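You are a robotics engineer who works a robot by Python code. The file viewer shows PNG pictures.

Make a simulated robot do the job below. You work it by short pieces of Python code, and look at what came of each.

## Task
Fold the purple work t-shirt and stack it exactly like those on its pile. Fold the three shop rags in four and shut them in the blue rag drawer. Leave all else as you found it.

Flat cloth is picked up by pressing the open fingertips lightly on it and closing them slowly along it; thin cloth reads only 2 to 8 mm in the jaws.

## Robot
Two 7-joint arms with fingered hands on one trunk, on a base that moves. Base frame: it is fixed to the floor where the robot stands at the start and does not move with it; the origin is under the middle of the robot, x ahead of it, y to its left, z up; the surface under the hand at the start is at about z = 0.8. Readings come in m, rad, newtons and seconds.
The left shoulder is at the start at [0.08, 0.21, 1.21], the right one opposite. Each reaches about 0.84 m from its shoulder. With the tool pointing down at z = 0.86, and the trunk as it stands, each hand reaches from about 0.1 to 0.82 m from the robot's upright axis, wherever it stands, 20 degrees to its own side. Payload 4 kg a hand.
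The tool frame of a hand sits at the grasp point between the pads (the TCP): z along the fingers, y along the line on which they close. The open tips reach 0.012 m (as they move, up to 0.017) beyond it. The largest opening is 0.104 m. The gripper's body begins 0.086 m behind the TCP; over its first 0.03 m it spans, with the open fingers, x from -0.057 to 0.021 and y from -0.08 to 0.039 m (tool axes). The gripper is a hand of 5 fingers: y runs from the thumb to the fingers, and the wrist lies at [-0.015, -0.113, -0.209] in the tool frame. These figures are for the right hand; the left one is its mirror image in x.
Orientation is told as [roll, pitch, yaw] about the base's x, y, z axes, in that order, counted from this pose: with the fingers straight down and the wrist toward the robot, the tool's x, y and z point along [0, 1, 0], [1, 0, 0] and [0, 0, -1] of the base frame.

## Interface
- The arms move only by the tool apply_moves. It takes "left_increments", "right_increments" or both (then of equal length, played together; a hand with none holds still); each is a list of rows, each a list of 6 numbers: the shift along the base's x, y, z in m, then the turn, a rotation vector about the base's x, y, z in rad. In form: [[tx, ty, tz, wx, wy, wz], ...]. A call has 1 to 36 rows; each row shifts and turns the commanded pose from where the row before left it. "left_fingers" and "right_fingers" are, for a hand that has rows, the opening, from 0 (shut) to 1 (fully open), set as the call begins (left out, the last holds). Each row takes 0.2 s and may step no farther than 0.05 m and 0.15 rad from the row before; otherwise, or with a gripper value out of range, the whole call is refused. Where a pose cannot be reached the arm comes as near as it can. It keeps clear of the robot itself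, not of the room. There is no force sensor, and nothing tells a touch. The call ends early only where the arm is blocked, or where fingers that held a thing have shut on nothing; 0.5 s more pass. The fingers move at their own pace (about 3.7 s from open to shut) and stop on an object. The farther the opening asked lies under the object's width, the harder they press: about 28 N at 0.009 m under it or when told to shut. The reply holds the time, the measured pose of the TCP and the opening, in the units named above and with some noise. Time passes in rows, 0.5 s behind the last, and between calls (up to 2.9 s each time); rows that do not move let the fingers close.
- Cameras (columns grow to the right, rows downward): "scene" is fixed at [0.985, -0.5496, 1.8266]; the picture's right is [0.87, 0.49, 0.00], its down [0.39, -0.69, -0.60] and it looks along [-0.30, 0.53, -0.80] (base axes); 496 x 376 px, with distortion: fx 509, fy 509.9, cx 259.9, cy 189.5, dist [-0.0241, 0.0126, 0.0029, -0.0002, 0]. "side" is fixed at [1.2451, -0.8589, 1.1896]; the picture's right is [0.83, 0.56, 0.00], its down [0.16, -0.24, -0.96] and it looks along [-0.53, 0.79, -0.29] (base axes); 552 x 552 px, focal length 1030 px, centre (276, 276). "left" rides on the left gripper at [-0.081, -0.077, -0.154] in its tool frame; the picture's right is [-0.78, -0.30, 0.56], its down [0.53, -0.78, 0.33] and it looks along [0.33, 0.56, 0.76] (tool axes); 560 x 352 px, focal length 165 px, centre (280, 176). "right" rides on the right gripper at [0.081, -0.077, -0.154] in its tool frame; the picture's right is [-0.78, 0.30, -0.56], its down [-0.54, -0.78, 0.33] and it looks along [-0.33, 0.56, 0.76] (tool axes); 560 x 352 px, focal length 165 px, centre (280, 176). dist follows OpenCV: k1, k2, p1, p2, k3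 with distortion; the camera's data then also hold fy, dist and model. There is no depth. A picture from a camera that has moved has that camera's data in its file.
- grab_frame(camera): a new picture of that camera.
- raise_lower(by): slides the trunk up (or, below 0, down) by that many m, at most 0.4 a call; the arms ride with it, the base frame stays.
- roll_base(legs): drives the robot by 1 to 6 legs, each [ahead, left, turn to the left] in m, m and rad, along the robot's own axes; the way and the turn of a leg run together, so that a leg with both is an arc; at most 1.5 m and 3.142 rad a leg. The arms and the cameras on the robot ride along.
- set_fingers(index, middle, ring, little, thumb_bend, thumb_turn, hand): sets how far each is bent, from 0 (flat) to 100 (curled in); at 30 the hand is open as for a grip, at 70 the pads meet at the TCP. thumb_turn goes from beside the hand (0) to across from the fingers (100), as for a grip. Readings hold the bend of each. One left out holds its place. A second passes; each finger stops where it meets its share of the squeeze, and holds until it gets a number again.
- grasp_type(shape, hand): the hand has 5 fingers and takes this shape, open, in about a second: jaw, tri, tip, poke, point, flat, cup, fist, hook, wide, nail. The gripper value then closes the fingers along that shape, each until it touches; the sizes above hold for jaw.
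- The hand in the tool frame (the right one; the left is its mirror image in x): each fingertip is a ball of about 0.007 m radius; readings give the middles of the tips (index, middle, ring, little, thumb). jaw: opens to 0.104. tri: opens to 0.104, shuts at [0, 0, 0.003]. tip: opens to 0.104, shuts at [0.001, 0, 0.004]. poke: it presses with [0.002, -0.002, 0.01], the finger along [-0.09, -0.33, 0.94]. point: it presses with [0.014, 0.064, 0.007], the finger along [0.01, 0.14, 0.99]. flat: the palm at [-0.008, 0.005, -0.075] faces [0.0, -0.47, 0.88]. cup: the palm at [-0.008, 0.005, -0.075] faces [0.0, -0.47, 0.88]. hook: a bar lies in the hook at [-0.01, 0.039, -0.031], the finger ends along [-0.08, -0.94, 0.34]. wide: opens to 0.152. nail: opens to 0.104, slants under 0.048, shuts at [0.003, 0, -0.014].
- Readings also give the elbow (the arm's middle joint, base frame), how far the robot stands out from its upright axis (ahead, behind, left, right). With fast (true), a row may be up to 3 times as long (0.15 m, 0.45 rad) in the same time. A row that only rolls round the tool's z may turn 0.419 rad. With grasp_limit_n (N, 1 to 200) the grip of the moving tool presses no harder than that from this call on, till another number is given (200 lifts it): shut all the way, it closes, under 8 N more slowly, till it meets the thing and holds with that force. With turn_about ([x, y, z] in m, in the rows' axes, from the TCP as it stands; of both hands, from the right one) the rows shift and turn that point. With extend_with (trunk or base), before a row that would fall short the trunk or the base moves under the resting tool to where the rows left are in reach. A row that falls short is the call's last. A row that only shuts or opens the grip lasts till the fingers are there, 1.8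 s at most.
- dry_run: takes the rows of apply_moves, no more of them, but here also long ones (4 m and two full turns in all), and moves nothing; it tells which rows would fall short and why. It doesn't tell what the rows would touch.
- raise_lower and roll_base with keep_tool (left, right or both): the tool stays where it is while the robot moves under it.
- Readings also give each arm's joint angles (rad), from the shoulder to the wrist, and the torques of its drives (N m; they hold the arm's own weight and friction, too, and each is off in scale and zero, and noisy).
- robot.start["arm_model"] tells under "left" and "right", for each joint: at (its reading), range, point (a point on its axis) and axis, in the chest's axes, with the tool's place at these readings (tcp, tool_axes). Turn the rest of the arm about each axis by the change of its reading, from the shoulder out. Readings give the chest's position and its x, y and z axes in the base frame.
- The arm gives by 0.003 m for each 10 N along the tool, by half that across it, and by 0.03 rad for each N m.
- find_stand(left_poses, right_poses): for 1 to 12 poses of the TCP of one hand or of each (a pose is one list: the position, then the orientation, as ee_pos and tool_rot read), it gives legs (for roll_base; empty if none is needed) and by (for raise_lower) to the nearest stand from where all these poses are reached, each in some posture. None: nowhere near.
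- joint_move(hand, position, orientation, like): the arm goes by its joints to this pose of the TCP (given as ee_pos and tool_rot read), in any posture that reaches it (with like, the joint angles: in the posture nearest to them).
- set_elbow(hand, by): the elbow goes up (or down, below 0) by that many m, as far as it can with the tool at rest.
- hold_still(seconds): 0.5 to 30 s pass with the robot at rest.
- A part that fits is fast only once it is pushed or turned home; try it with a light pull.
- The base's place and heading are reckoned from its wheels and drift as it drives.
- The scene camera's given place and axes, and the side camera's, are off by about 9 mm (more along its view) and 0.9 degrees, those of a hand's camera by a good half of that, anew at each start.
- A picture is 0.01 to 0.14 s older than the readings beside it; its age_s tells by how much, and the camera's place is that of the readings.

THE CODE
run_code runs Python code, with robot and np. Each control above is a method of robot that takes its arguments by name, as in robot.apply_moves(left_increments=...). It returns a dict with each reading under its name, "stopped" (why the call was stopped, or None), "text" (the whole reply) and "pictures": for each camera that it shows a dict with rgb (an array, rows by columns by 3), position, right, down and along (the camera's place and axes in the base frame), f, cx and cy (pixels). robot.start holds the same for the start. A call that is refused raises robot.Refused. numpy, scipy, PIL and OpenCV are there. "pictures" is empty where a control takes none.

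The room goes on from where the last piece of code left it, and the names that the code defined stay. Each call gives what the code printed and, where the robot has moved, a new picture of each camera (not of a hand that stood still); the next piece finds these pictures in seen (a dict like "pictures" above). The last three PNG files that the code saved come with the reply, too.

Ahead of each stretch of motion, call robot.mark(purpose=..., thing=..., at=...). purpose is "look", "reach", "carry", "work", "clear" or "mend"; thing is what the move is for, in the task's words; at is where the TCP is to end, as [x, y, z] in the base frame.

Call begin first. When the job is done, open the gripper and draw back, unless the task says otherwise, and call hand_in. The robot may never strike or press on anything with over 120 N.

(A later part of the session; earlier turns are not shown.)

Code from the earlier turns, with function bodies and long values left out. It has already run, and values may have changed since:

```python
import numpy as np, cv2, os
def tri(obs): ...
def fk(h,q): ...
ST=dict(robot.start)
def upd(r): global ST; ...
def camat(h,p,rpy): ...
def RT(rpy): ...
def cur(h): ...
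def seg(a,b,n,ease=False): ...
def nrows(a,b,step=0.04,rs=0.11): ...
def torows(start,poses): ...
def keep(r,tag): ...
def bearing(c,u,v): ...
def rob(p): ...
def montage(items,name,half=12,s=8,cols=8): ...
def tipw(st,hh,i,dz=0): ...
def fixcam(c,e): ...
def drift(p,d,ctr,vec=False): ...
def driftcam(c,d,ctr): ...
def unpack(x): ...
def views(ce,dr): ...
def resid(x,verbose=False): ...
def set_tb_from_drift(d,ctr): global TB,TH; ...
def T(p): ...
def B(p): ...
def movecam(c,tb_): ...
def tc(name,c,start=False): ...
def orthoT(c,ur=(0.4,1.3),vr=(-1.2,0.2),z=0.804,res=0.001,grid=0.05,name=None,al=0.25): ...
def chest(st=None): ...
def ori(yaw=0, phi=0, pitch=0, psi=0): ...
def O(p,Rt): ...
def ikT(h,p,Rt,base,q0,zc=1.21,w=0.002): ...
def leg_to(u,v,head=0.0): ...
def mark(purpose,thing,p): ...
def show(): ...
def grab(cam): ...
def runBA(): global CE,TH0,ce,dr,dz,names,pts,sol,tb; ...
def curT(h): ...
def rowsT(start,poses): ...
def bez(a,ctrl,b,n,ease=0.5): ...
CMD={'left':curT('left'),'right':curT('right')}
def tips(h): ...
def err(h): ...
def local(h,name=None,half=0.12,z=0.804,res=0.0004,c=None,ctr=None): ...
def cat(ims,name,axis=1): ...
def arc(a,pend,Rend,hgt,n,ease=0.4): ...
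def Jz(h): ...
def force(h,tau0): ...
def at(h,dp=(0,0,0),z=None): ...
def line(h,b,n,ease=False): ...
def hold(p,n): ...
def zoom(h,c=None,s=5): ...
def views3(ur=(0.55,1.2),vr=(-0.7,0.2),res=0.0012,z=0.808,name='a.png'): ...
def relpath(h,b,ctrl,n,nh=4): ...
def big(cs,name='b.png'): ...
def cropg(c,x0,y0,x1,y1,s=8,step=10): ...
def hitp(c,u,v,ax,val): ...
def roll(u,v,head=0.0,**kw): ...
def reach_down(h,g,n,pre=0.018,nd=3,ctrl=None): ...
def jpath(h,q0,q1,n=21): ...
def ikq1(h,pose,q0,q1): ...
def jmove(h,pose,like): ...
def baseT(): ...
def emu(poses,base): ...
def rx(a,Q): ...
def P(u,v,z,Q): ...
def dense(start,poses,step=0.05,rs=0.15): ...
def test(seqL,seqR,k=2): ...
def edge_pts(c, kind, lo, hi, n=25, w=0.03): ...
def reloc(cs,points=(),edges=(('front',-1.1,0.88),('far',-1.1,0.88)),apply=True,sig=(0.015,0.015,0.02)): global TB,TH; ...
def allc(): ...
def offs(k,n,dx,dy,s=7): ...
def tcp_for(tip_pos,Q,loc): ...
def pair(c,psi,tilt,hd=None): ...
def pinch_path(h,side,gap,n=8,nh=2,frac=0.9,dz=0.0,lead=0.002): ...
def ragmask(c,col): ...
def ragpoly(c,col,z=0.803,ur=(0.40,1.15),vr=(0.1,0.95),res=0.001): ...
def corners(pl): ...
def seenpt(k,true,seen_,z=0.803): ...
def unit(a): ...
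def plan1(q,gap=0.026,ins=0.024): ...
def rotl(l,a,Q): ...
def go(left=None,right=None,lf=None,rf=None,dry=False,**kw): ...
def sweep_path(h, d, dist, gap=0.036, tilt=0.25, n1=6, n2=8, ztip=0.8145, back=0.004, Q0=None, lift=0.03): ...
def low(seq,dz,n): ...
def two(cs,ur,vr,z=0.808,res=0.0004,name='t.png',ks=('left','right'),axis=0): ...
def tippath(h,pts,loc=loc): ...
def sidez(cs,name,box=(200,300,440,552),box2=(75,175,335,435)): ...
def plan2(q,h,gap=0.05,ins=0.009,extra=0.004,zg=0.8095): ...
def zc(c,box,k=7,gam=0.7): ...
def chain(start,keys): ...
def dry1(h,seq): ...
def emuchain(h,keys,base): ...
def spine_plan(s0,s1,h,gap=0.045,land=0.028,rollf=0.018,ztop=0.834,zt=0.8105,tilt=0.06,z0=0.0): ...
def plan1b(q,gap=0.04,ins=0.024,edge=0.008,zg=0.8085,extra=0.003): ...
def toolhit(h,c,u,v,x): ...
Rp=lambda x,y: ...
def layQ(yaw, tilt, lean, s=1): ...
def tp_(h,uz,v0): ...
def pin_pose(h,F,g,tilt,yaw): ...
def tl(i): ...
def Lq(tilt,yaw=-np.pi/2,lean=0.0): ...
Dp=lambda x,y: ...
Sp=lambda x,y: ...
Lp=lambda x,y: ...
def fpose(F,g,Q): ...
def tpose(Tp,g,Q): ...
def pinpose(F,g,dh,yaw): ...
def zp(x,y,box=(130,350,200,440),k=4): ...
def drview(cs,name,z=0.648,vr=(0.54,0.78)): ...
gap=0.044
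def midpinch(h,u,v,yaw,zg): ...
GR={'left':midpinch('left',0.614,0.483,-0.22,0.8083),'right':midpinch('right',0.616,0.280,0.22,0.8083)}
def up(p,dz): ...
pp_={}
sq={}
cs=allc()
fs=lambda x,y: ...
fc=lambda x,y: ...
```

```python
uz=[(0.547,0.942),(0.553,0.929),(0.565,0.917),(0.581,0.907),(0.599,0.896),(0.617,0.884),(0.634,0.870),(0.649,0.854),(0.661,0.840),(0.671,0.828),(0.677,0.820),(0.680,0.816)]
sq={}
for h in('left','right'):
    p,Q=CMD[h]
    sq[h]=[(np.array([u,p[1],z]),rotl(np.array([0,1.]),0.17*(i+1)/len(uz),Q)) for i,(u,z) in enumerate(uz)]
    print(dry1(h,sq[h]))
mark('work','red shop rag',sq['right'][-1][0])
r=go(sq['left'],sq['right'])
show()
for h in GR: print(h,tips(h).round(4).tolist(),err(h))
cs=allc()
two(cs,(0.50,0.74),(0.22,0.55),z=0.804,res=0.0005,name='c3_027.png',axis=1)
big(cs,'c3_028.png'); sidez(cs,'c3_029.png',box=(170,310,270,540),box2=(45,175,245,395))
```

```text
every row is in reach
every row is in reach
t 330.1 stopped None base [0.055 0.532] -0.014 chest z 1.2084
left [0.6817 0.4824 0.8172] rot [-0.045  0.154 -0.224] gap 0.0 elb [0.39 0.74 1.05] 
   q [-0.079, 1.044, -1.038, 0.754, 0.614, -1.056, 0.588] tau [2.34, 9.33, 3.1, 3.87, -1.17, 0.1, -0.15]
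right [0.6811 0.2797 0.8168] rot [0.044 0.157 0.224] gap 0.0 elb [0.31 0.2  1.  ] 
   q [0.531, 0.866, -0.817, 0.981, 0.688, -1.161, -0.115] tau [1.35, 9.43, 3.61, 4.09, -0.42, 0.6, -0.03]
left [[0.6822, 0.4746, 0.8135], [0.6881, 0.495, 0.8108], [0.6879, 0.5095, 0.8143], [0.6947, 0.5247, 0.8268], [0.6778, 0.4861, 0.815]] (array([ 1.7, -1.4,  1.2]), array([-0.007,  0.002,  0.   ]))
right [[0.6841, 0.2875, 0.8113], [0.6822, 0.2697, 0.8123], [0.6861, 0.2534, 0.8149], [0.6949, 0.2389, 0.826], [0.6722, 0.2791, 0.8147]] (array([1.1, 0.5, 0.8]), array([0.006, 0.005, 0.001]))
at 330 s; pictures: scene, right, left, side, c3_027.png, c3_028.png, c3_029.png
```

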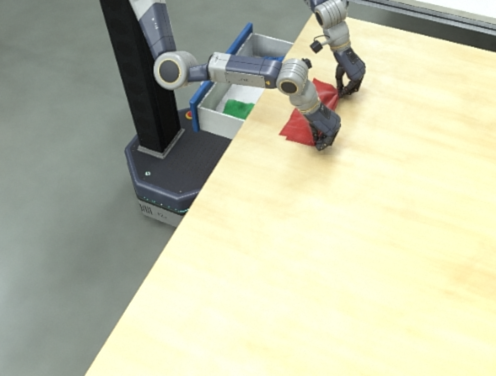

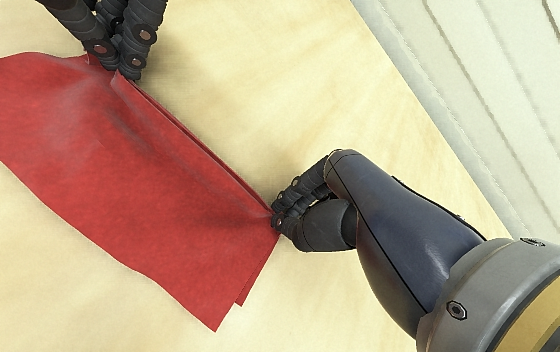

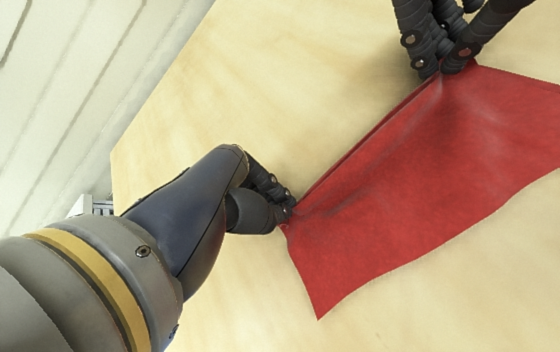

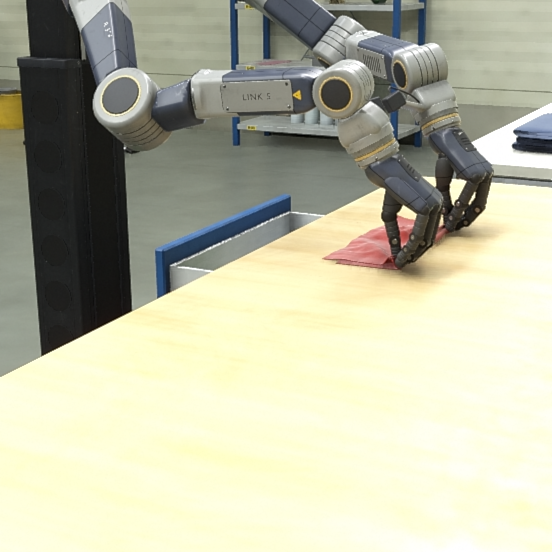

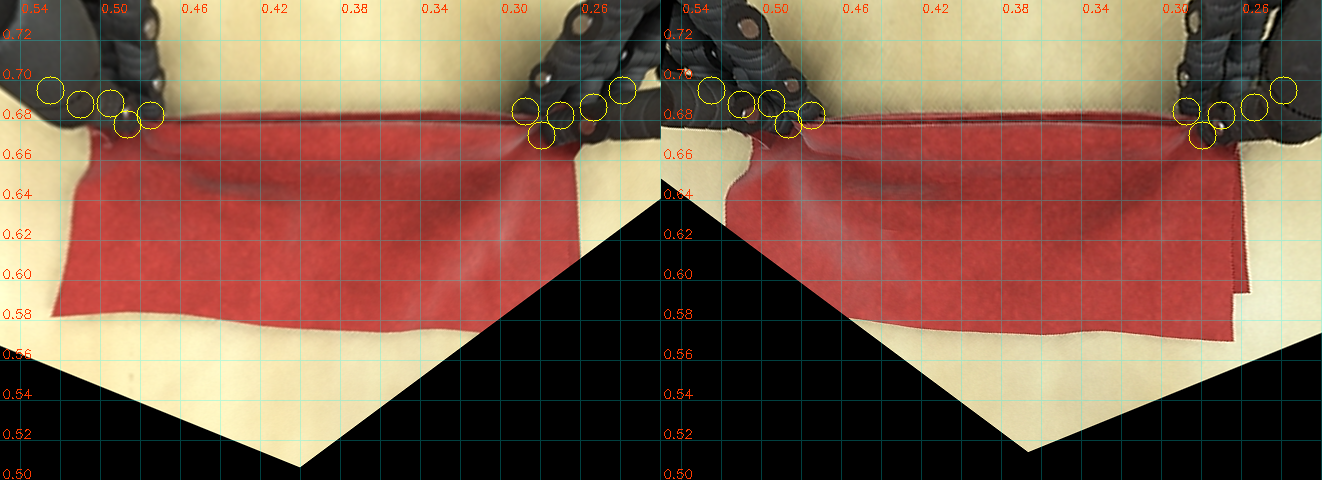

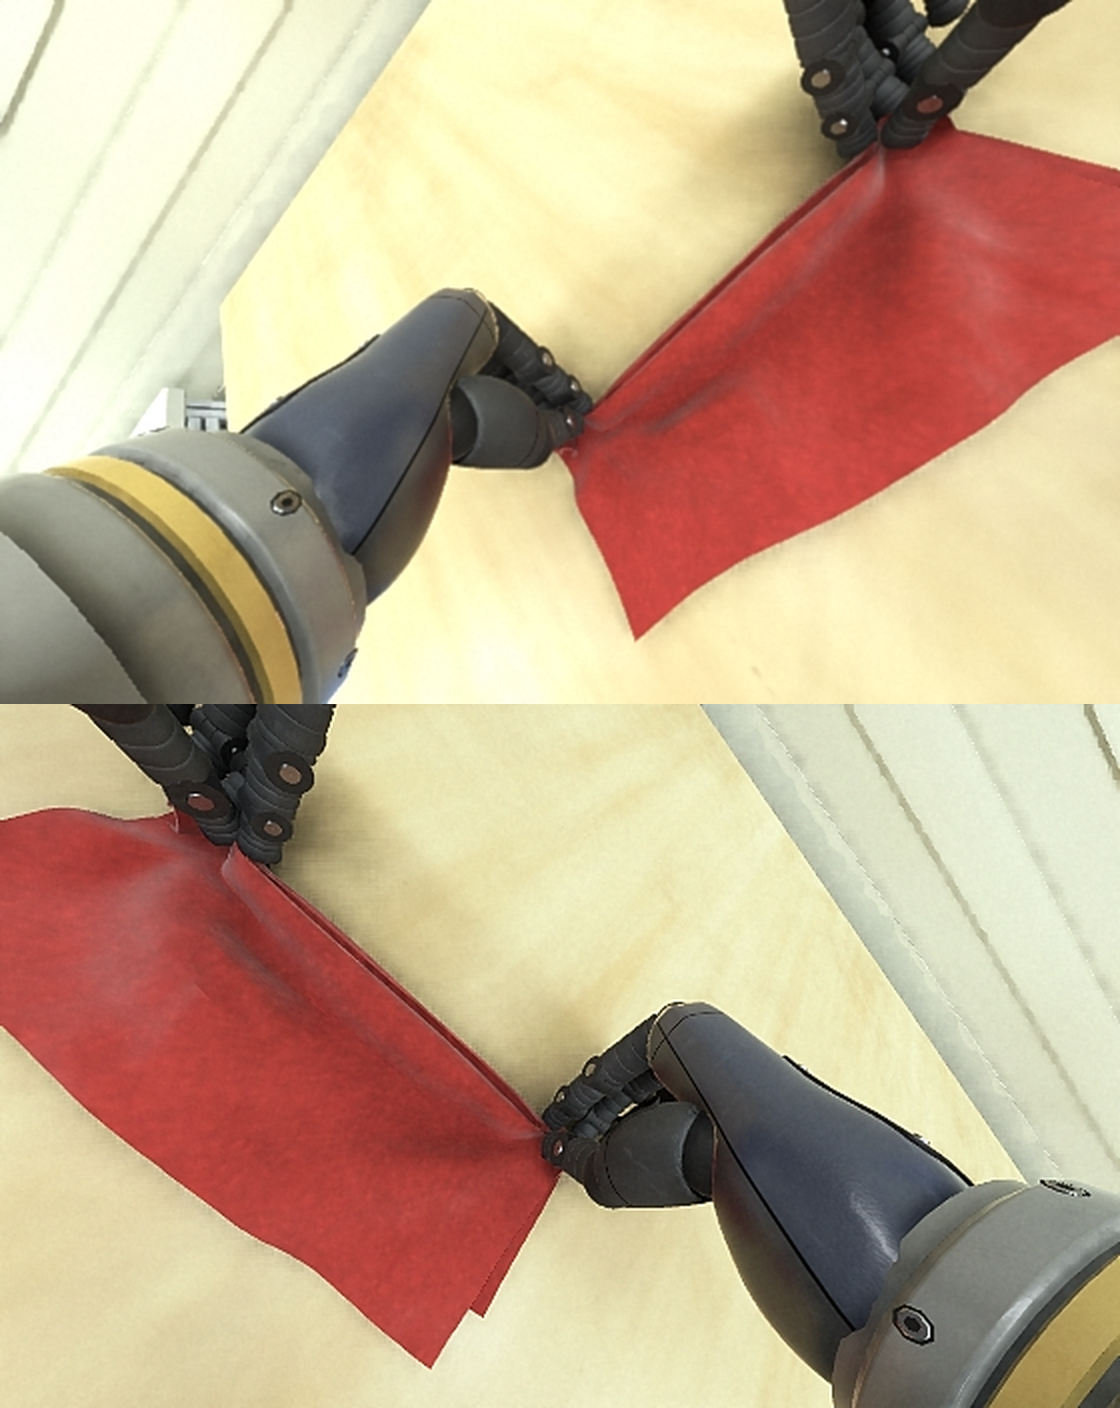

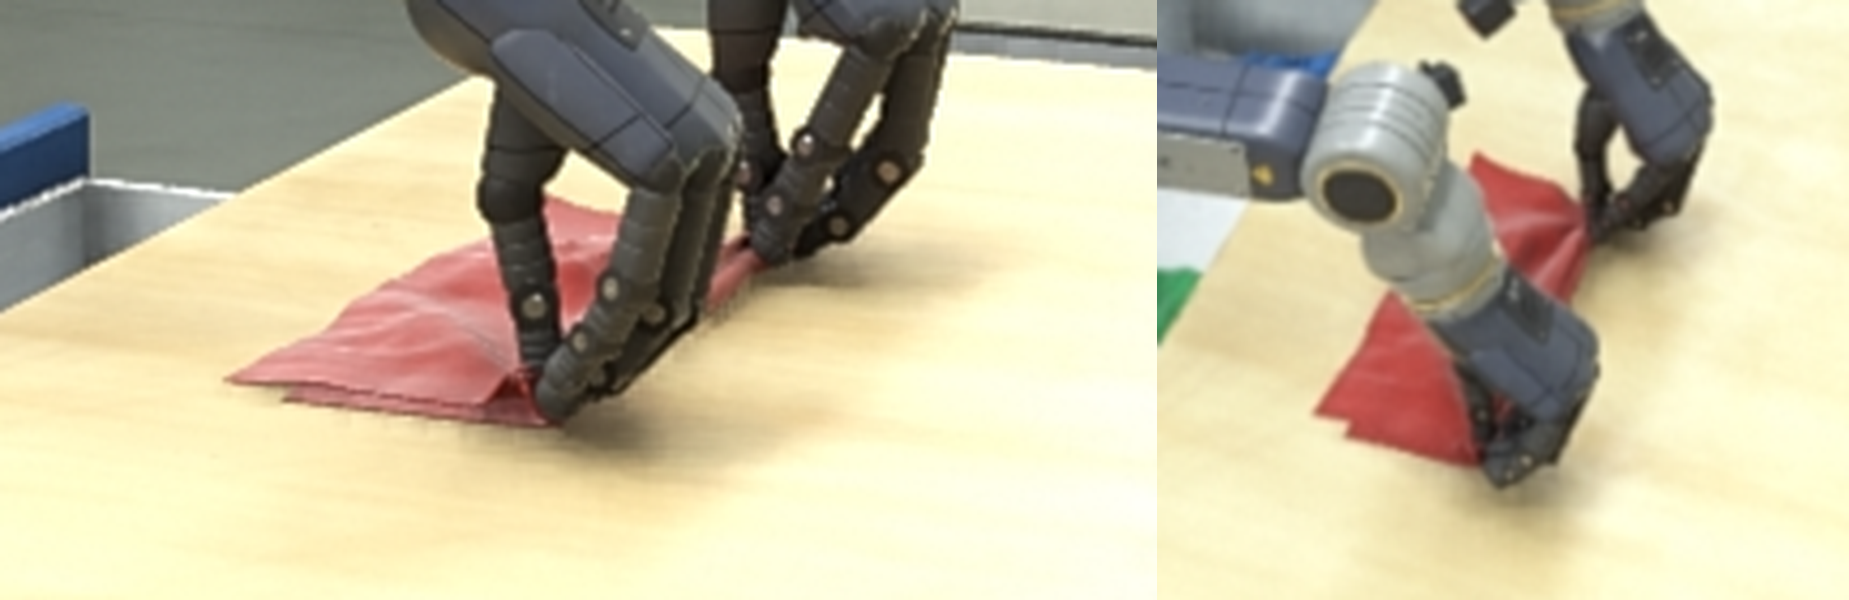

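```python
sq={}
for h,yw,push in(('left',-0.22,0.008),('right',0.22,0.018)):
    p,Q=CMD[h]; T0=p+Q@np.array([0,-0.008,0.003]); out=[]
    for i in range(1,8):
        s=i/7; gi=min(0.044,0.002+0.0056*i)
        Qi=rotl(np.array([0,1.]),0.17-0.12*s,Lq(-0.012,yw))
        out.append(tpose(T0+[push*s,0,-0.0005*s],gi,Qi))
    sq[h]=out
PARKL=P(0.50,0.76,0.91,ori(-0.6)); HOV=P(0.635,0.387,0.865,Lq(-0.012,np.pi/2))
for h,e,c in(('left',PARKL,[0.62,0.62,0.93]),('right',HOV,[0.66,0.35,0.90])):
    a=sq[h][-1]; b=up(a,0.012); b2=up(a,0.032)
    sq[h]+=[b,b2]+bez(b2,[b2[0]+[0,0,0.04],c],e,13)
    print(dry1(h,sq[h]))
# further check for the right arm: drawer and handle
chk=[P(0.635,0.387,0.81,HOV[1]),P(0.60,0.40,0.96,HOV[1]),P(0.36,0.50,0.96,HOV[1]),P(0.36,0.50,0.78,HOV[1]),P(0.36,0.61,0.662,layQ(np.pi/2,0.3,0)),P(0.36,0.60,0.82,layQ(np.pi/2,0.1,0)),P(0.28,0.55,0.83,ori(0.6,0,-0.2)),P(0.216,0.53,0.79,ori(0.1,0,-0.3)),P(0.206,0.53,0.69,ori(0,0,-0.3)),P(0.434,0.53,0.69,ori(0,0,-0.45))]
print(dry1('right',sq['right']+chk))
```

```text
every row is in reach
every row is in reach
right hand would fall short: row 30 (row 30: joint 3, 6 at its end (1 is at the shoulder); short by 0.009 m and 0.052 rad; another posture of the arm reaches the last pose; with extend_with the robot looks for a place from which the rows are in reach)
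at 330 s; pictures: scene, side
```

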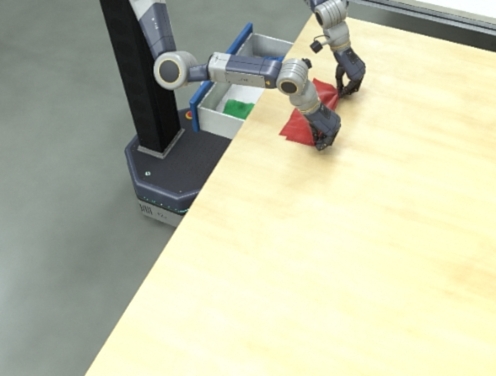

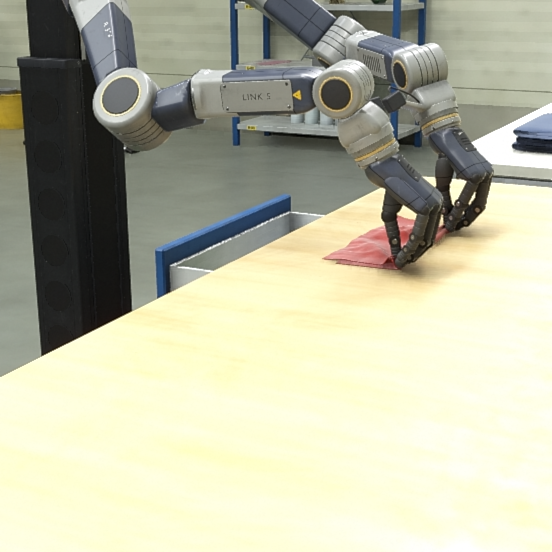

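```python
mark('clear','red shop rag',sq['right'][8][0])
r=go(sq['left'][:9],sq['right'][:9],lf=0.044/0.104,rf=0.044/0.104)
cs=allc()
two(cs,(0.52,0.76),(0.22,0.55),z=0.804,res=0.0005,name='c3_030.png',axis=1)
big(cs,'c3_031.png'); sidez(cs,'c3_032.png',box=(170,310,270,540),box2=(45,175,245,395))
```

```text
at 333 s; pictures: scene, right, left, side, c3_030.png, c3_031.png, c3_032.png
```

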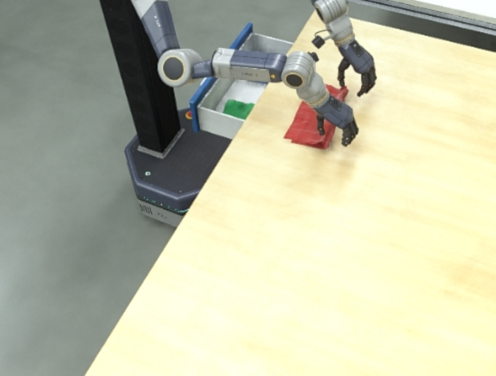

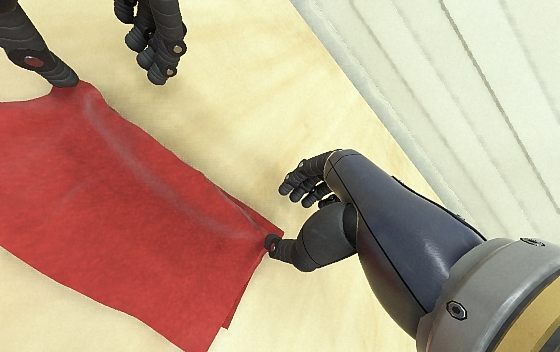

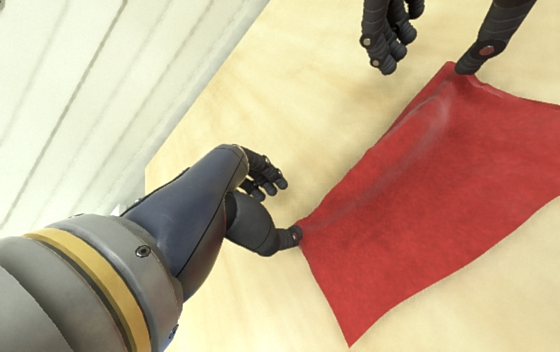

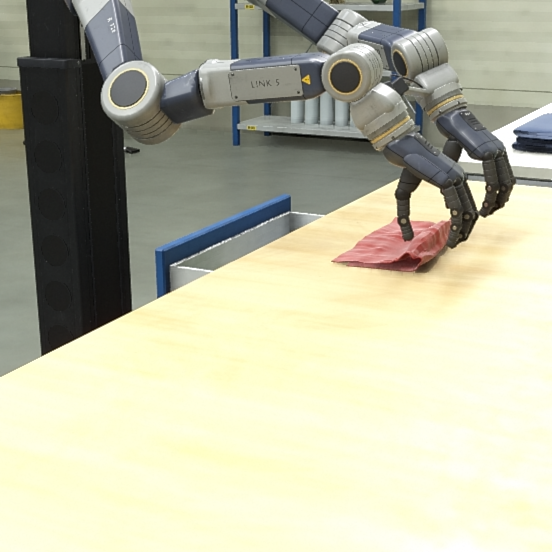

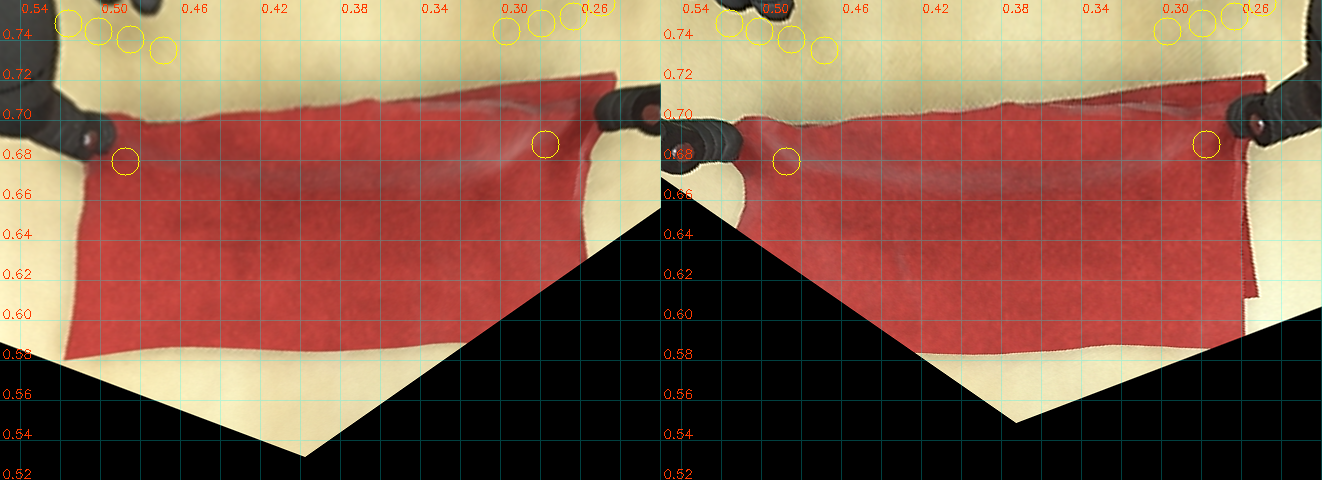

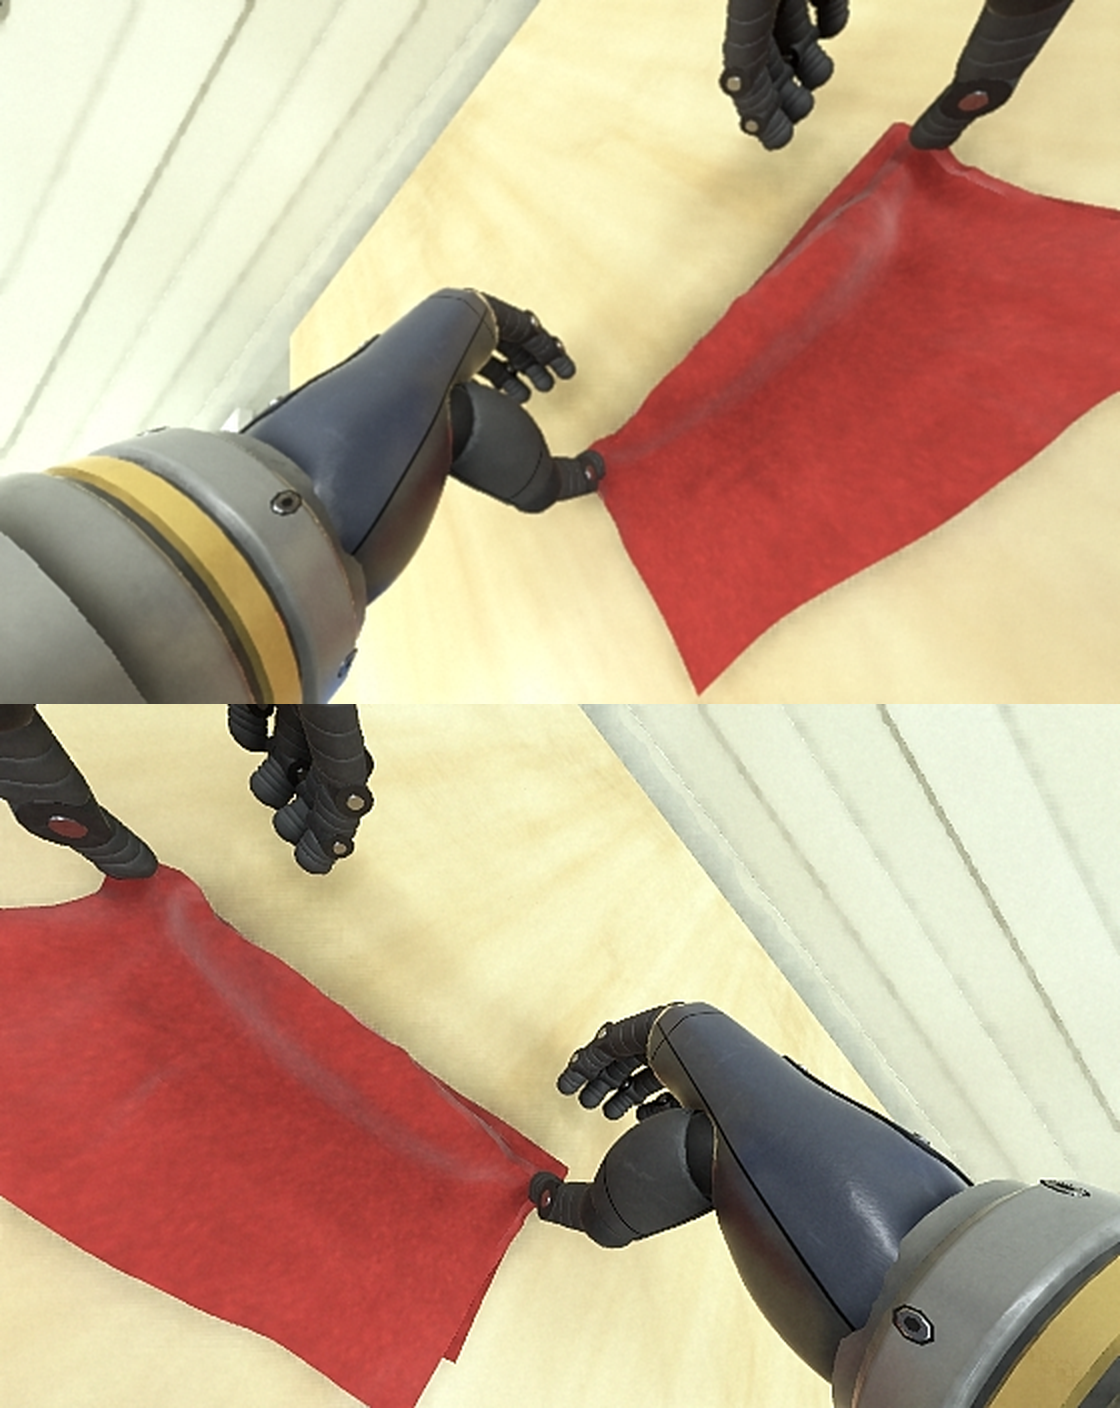

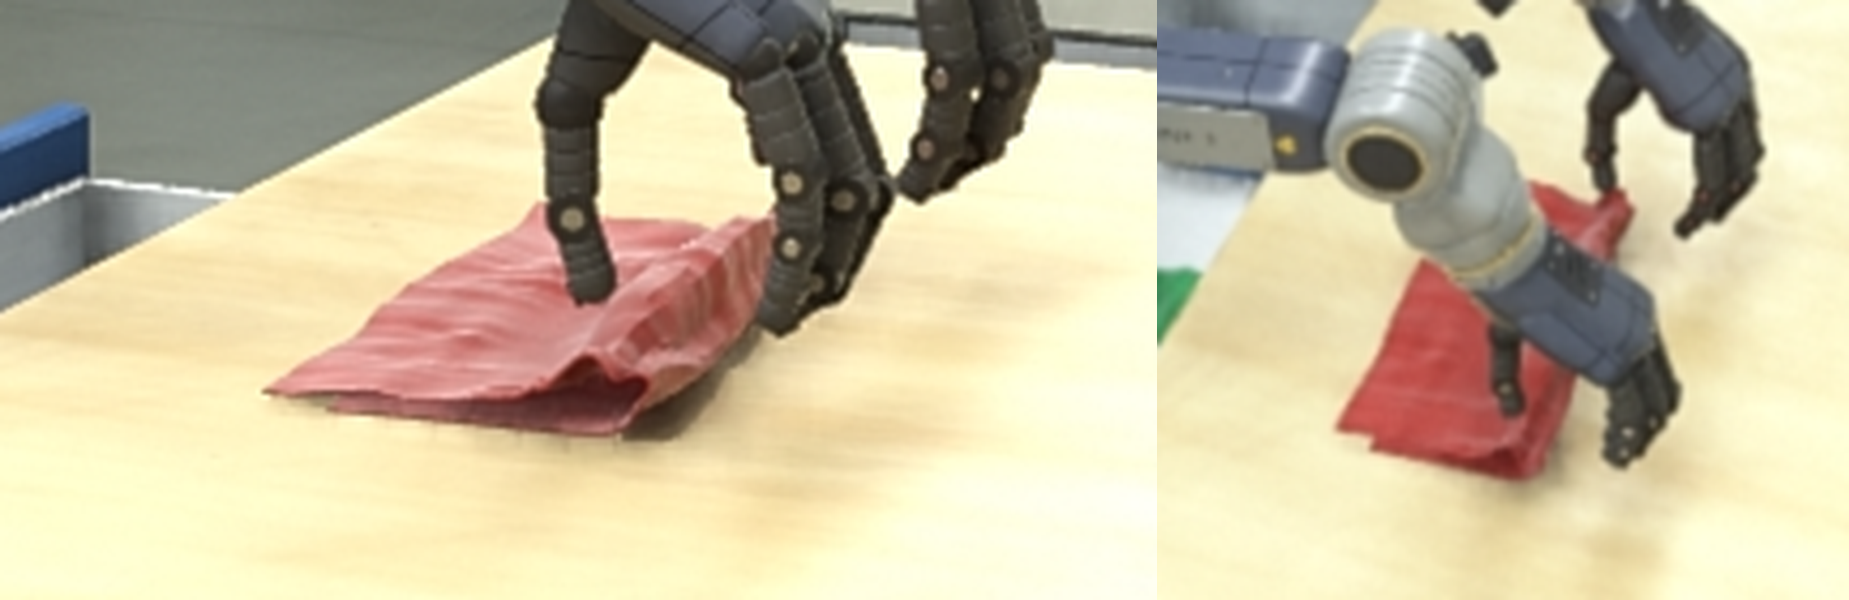

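```python
k_=600/140
for n,(x,y) in dict(peak=(595,357),outer=(645,380),botcorner=(620,433),valley=(545,392),topend=(265,393),botend=(330,410)).items():
    print(n,hitp(cs['side'],270+x/k_,170+y/k_,1,0.256).round(4))
print(tips('right').round(4), tips('left').round(4))
```

```text
peak [0.6946 0.256  0.8275]
outer [0.7109 0.256  0.8222]
botcorner [0.7034 0.256  0.8044]
valley [0.6786 0.256  0.8144]
topend [0.5839 0.256  0.8023]
botend [0.6065 0.256  0.7995]
[[0.7444 0.2966 0.8429]
 [0.7485 0.2792 0.8431]
 [0.7519 0.263  0.8458]
 [0.7589 0.2495 0.8578]
 [0.688  0.2773 0.8462]] [[0.735  0.4683 0.8416]
 [0.7401 0.4848 0.8425]
 [0.7442 0.5005 0.8457]
 [0.7485 0.5158 0.8576]
 [0.6792 0.4872 0.8452]]
at 333 s; pictures: none, as the robot has not moved
```

```python
gi=0.044; Qs=Lq(-0.03,0.22)
st=[tpose([u,0.283,z],gi,Qs) for u,z in((0.696,0.843),(0.702,0.836),(0.707,0.829),(0.714,0.822),(0.721,0.816),(0.727,0.812),(0.728,0.826),(0.725,0.848))]
HOV=P(0.645,0.385,0.862,Lq(-0.012,np.pi/2))
sR=st+bez(st[-1],[st[-1][0]+[-0.01,0,0.035],[0.67,0.36,0.89]],HOV,15)
sL=bez(CMD['left'],[CMD['left'][0]+[0,0,0.04],[0.62,0.62,0.93]],PARKL,14); sL+=hold(sL[-1],len(sR)-len(sL))
print(dry1('right',sR), dry1('left',sL))
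mark('work','red shop rag',st[5][0])
r=go(sL[:8],sR[:8])
mark('reach','red shop rag',HOV[0])
r=go(sL[8:],sR[8:])
show()
cs=allc()
cat([orthoT(cs['right'],(0.54,0.78),(0.22,0.56),z=0.805,res=0.0005,grid=0.02),orthoT(cs['scene'],(0.54,0.78),(0.22,0.56),z=0.805,res=0.0005,grid=0.02)],'c3_033.png',1)
big(cs,'c3_034.png'); sidez(cs,'c3_035.png',box=(170,310,270,540),box2=(45,175,245,395))
```

```text
every row is in reach every row is in reach
t 339.4 stopped None base [0.055 0.532] -0.014 chest z 1.2095
left [0.5016 0.762  0.9092] rot [-0.003 -0.002 -0.6  ] gap 0.0439 elb [0.17 0.93 0.98] 
   q [1.326, 0.691, -1.293, 1.936, 0.939, -1.4, -0.279] tau [0.22, 4.01, 4.58, 4.39, 0.27, 1.11, -0.12]
right [0.6463 0.3857 0.8626] rot [ 0.007 -0.012  1.568] gap 0.0449 elb [0.36 0.22 1.05] 
   q [0.339, 1.054, -0.778, 0.703, 1.311, -1.518, -1.457] tau [0.09, 10.26, 3.39, 3.9, 0.63, 0.11, 0.06]
at 339 s; pictures: scene, right, left, side, c3_033.png, c3_034.png, c3_035.png
```

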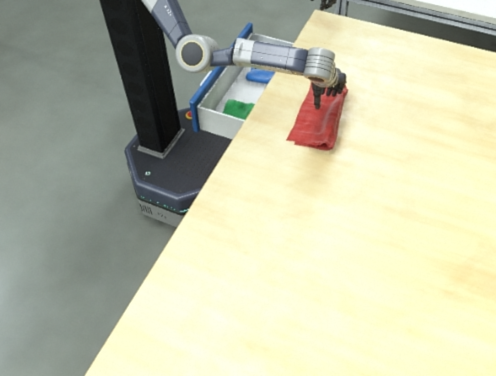

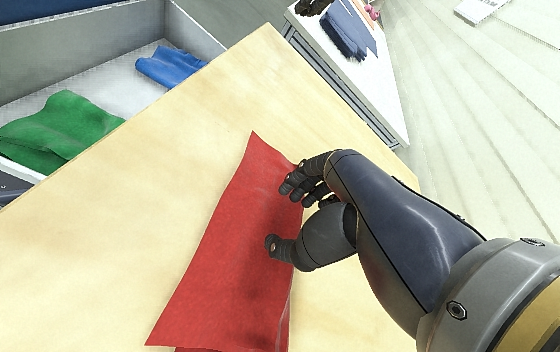

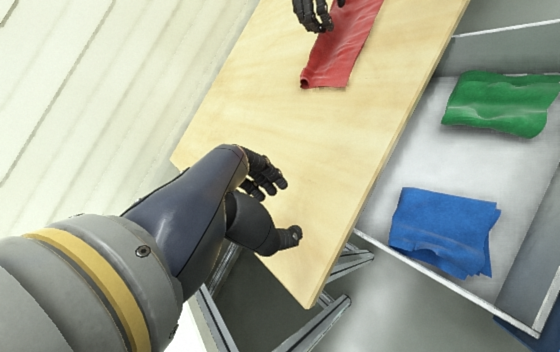

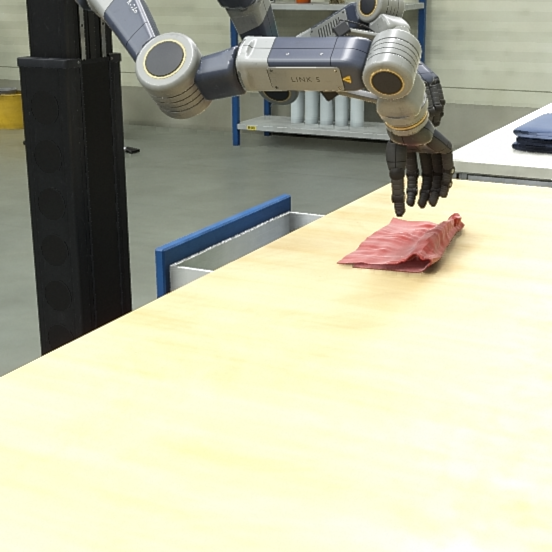

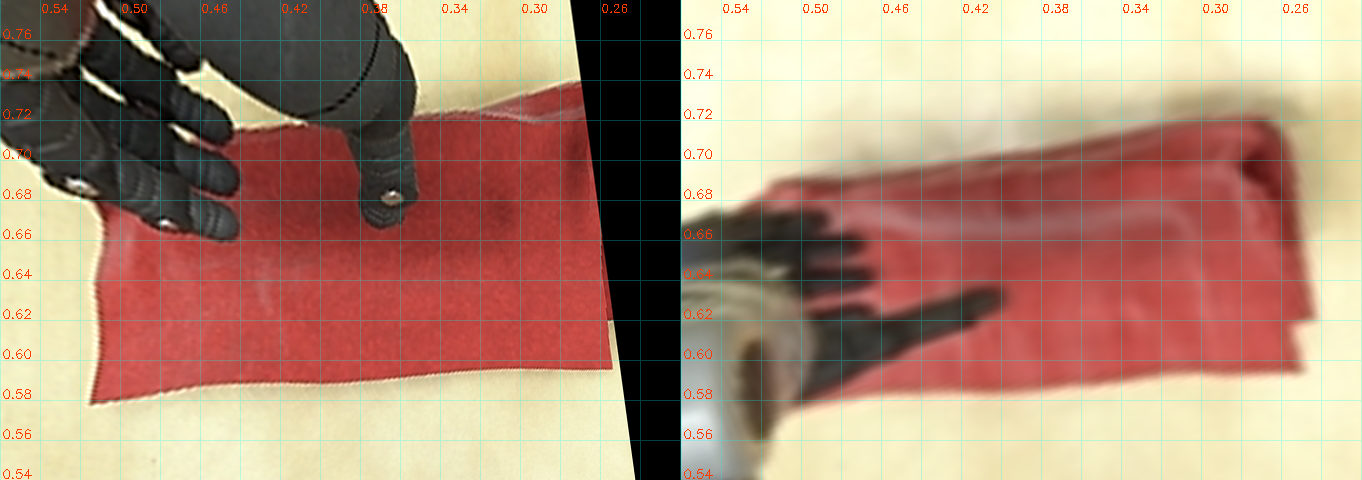

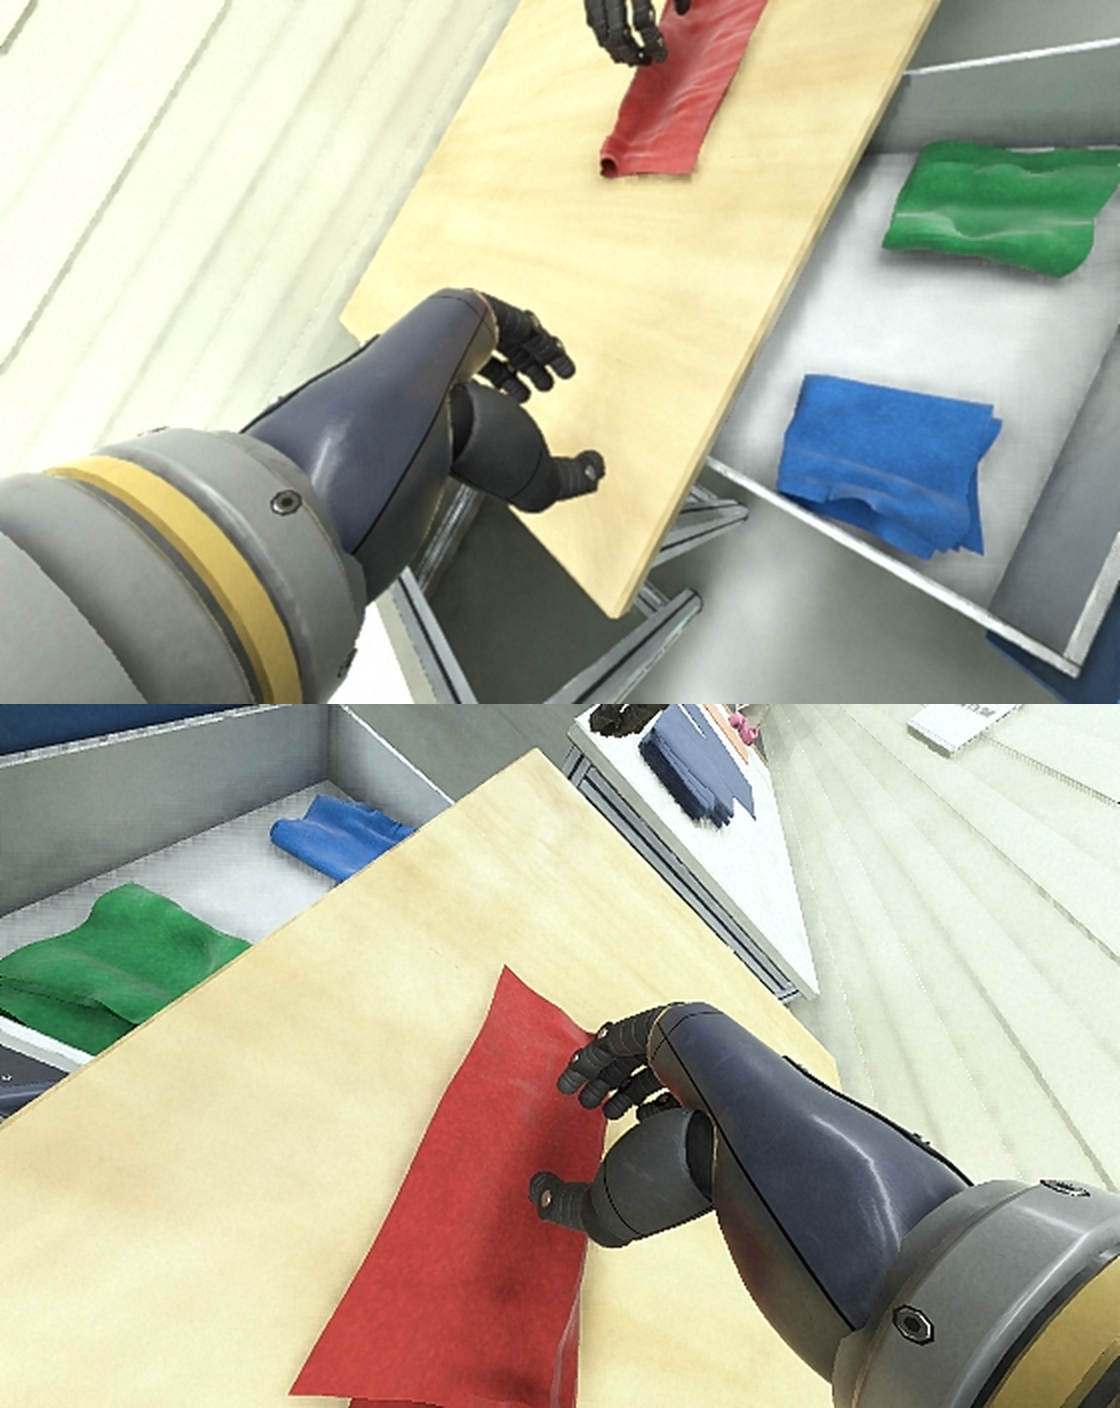

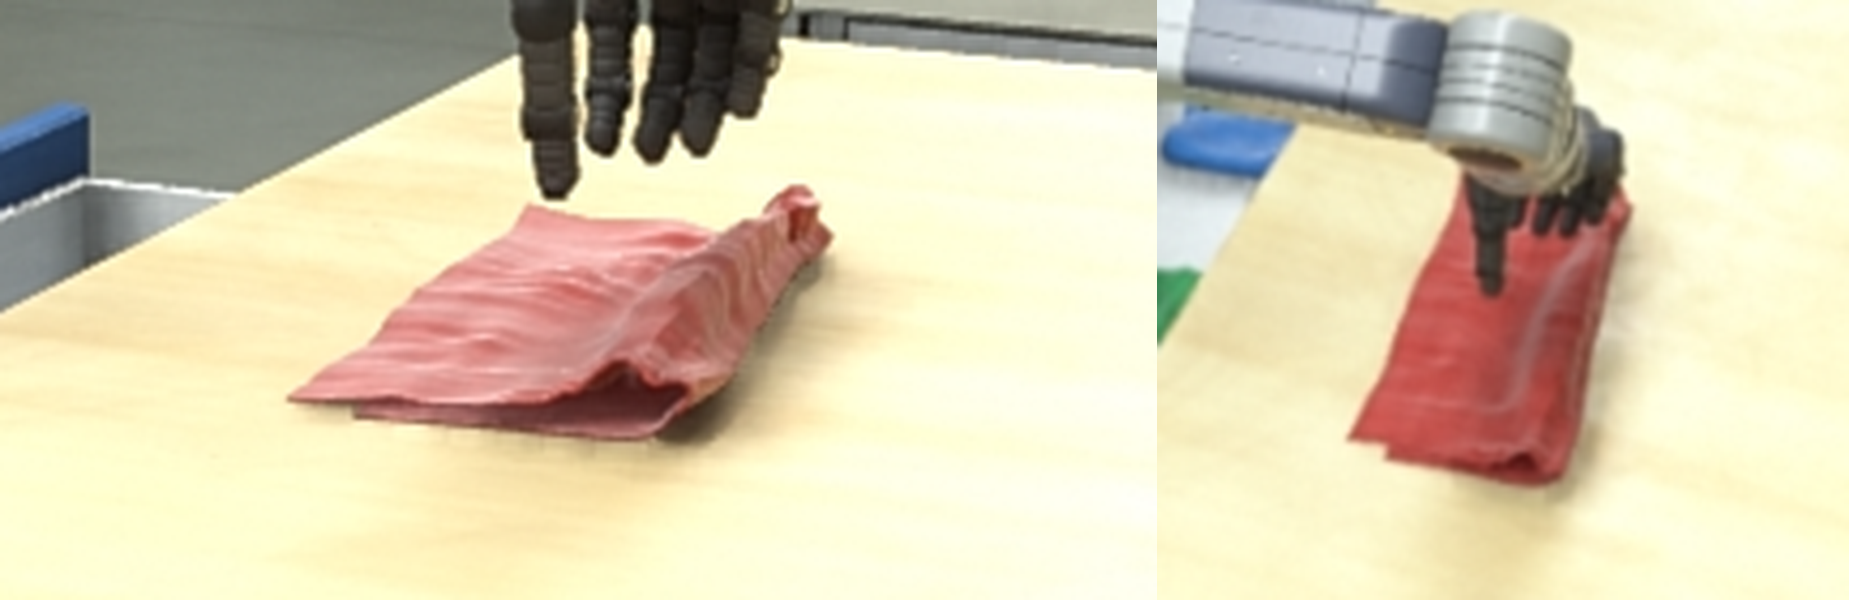

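```python
gap2=0.052; G2=P(0.661,0.378,0.8098,Lq(-0.012,1.65))
seq=seg(CMD['right'],up(G2,0.03),3)+[up(G2,0.019),up(G2,0.010),up(G2,0.004),G2]
tauR=np.array(ST['right_joint torques'])
mark('reach','red shop rag',G2[0])
r=go(None,seq,rf=gap2/0.104)
print(tips('right').round(4).tolist(),err('right'),force('right',tauR))
cs=allc()
cat([orthoT(cs['right'],(0.54,0.78),(0.22,0.56),z=0.805,res=0.0005,grid=0.02),orthoT(cs['left'],(0.54,0.78),(0.22,0.56),z=0.805,res=0.0005,grid=0.02)],'c3_036.png',1)
sidez(cs,'c3_037.png',box=(170,310,270,540),box2=(45,175,245,395))
```

```text
[[0.6544, 0.4111, 0.8092], [0.6711, 0.4137, 0.809], [0.6886, 0.4142, 0.8121], [0.7035, 0.4172, 0.824], [0.666, 0.3453, 0.8095]] (array([2.1, 1. , 2.9]), array([-0.007, -0.003,  0.   ])) (array([0.3, 0.4, 3.5]), 3.8)
at 341 s; pictures: scene, right, side, c3_036.png, c3_037.png
```

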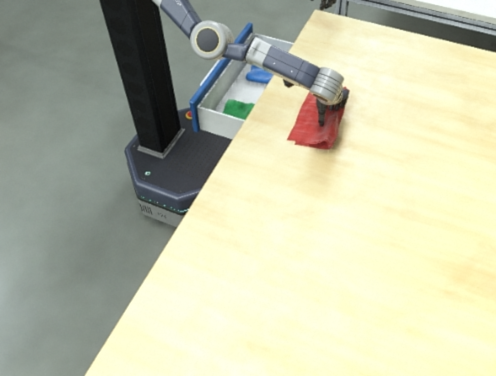

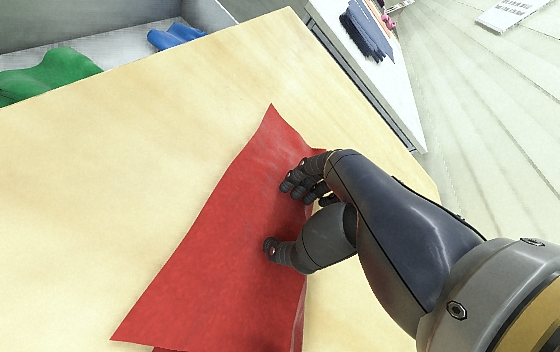

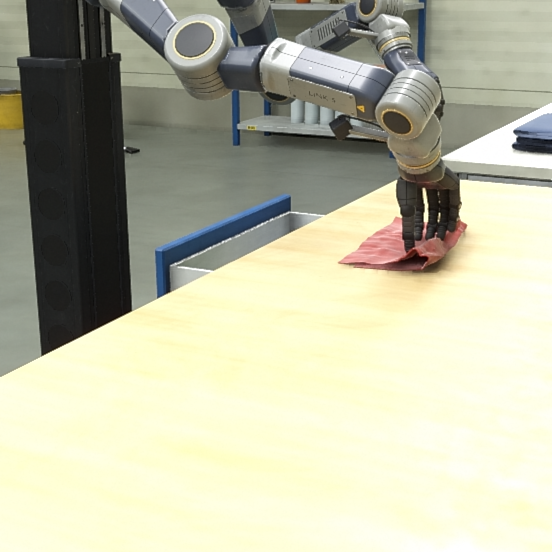

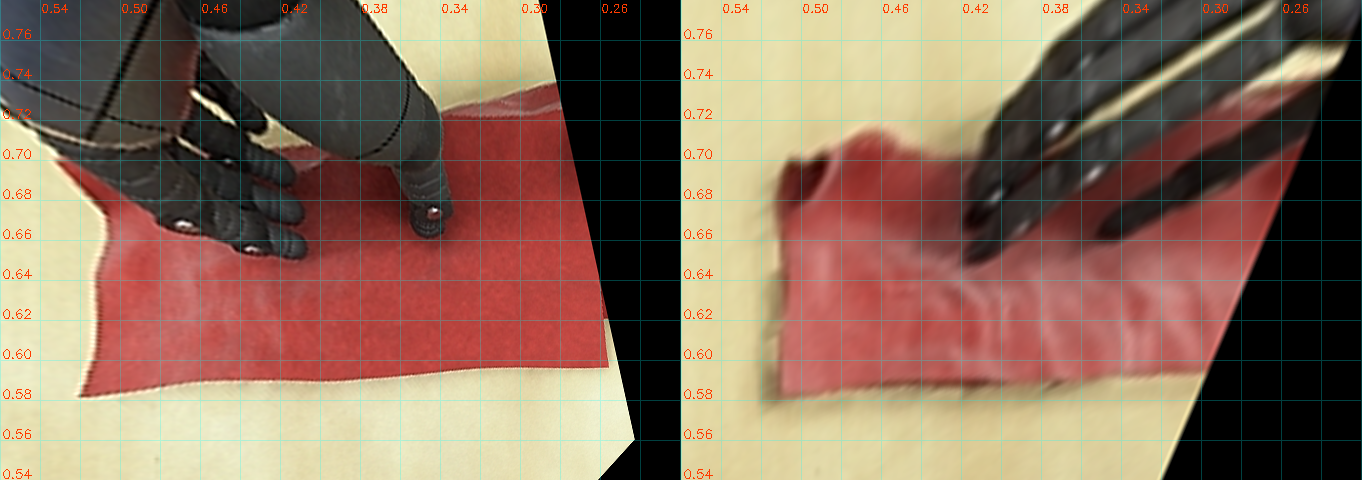

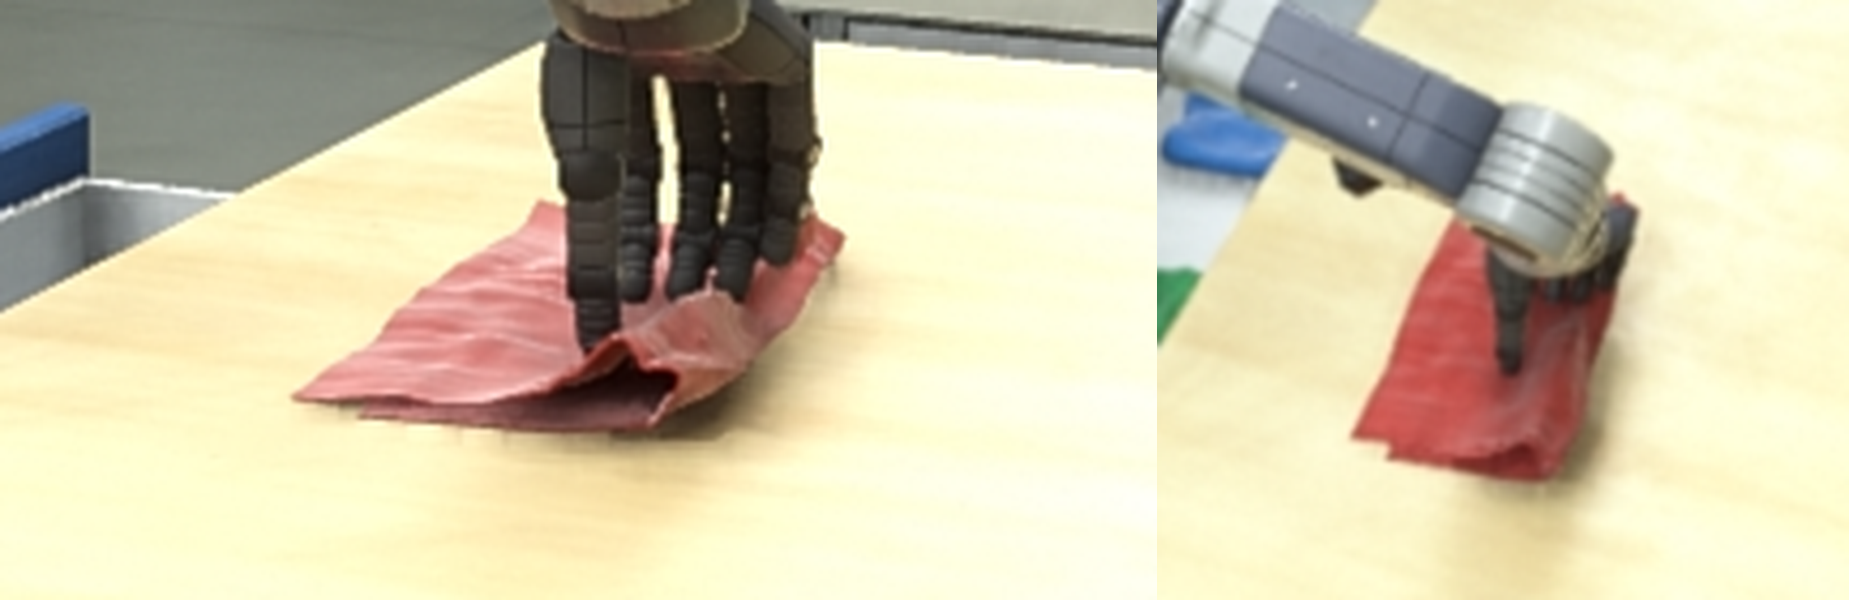

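```python
seq=pinch_path('right',-1,gap2,n=10,nh=2,frac=0.7,dz=-0.0005)
mark('work','red shop rag',seq[-1][0])
r=go(None,seq,rf=0)
show()
print(tips('right').round(4).tolist(),err('right'),force('right',tauR))
cs=allc()
big(cs,'c3_038.png')
sidez(cs,'c3_039.png',box=(170,310,270,540),box2=(45,175,245,395))
```

```text
t 344.0 stopped None base [0.055 0.532] -0.014 chest z 1.2095
left [0.5012 0.7622 0.9094] rot [-0.003 -0.004 -0.6  ] gap 0.0439 elb [0.17 0.93 0.98] 
   q [1.325, 0.691, -1.293, 1.932, 0.939, -1.4, -0.279] tau [0.22, 3.93, 4.44, 4.76, 0.33, 1.01, -0.03]
right [0.6661 0.3611 0.8139] rot [-0.004 -0.012  1.65 ] gap 0.0 elb [0.39 0.25 1.08] 
   q [0.188, 1.178, -0.73, 0.192, 1.342, -1.464, -1.843] tau [-0.33, 7.7, 0.15, 1.7, -0.07, 0.19, 0.01]
[[0.6613, 0.3632, 0.8099], [0.6777, 0.365, 0.8097], [0.6949, 0.3625, 0.8141], [0.7084, 0.3648, 0.8265], [0.669, 0.3502, 0.8105]] (array([3.7, 1.2, 4.6]), array([ 0.   , -0.004,  0.   ])) (array([0.8, 0.9, 6. ]), 6.7)
at 344 s; pictures: scene, right, side, c3_038.png, c3_039.png
```

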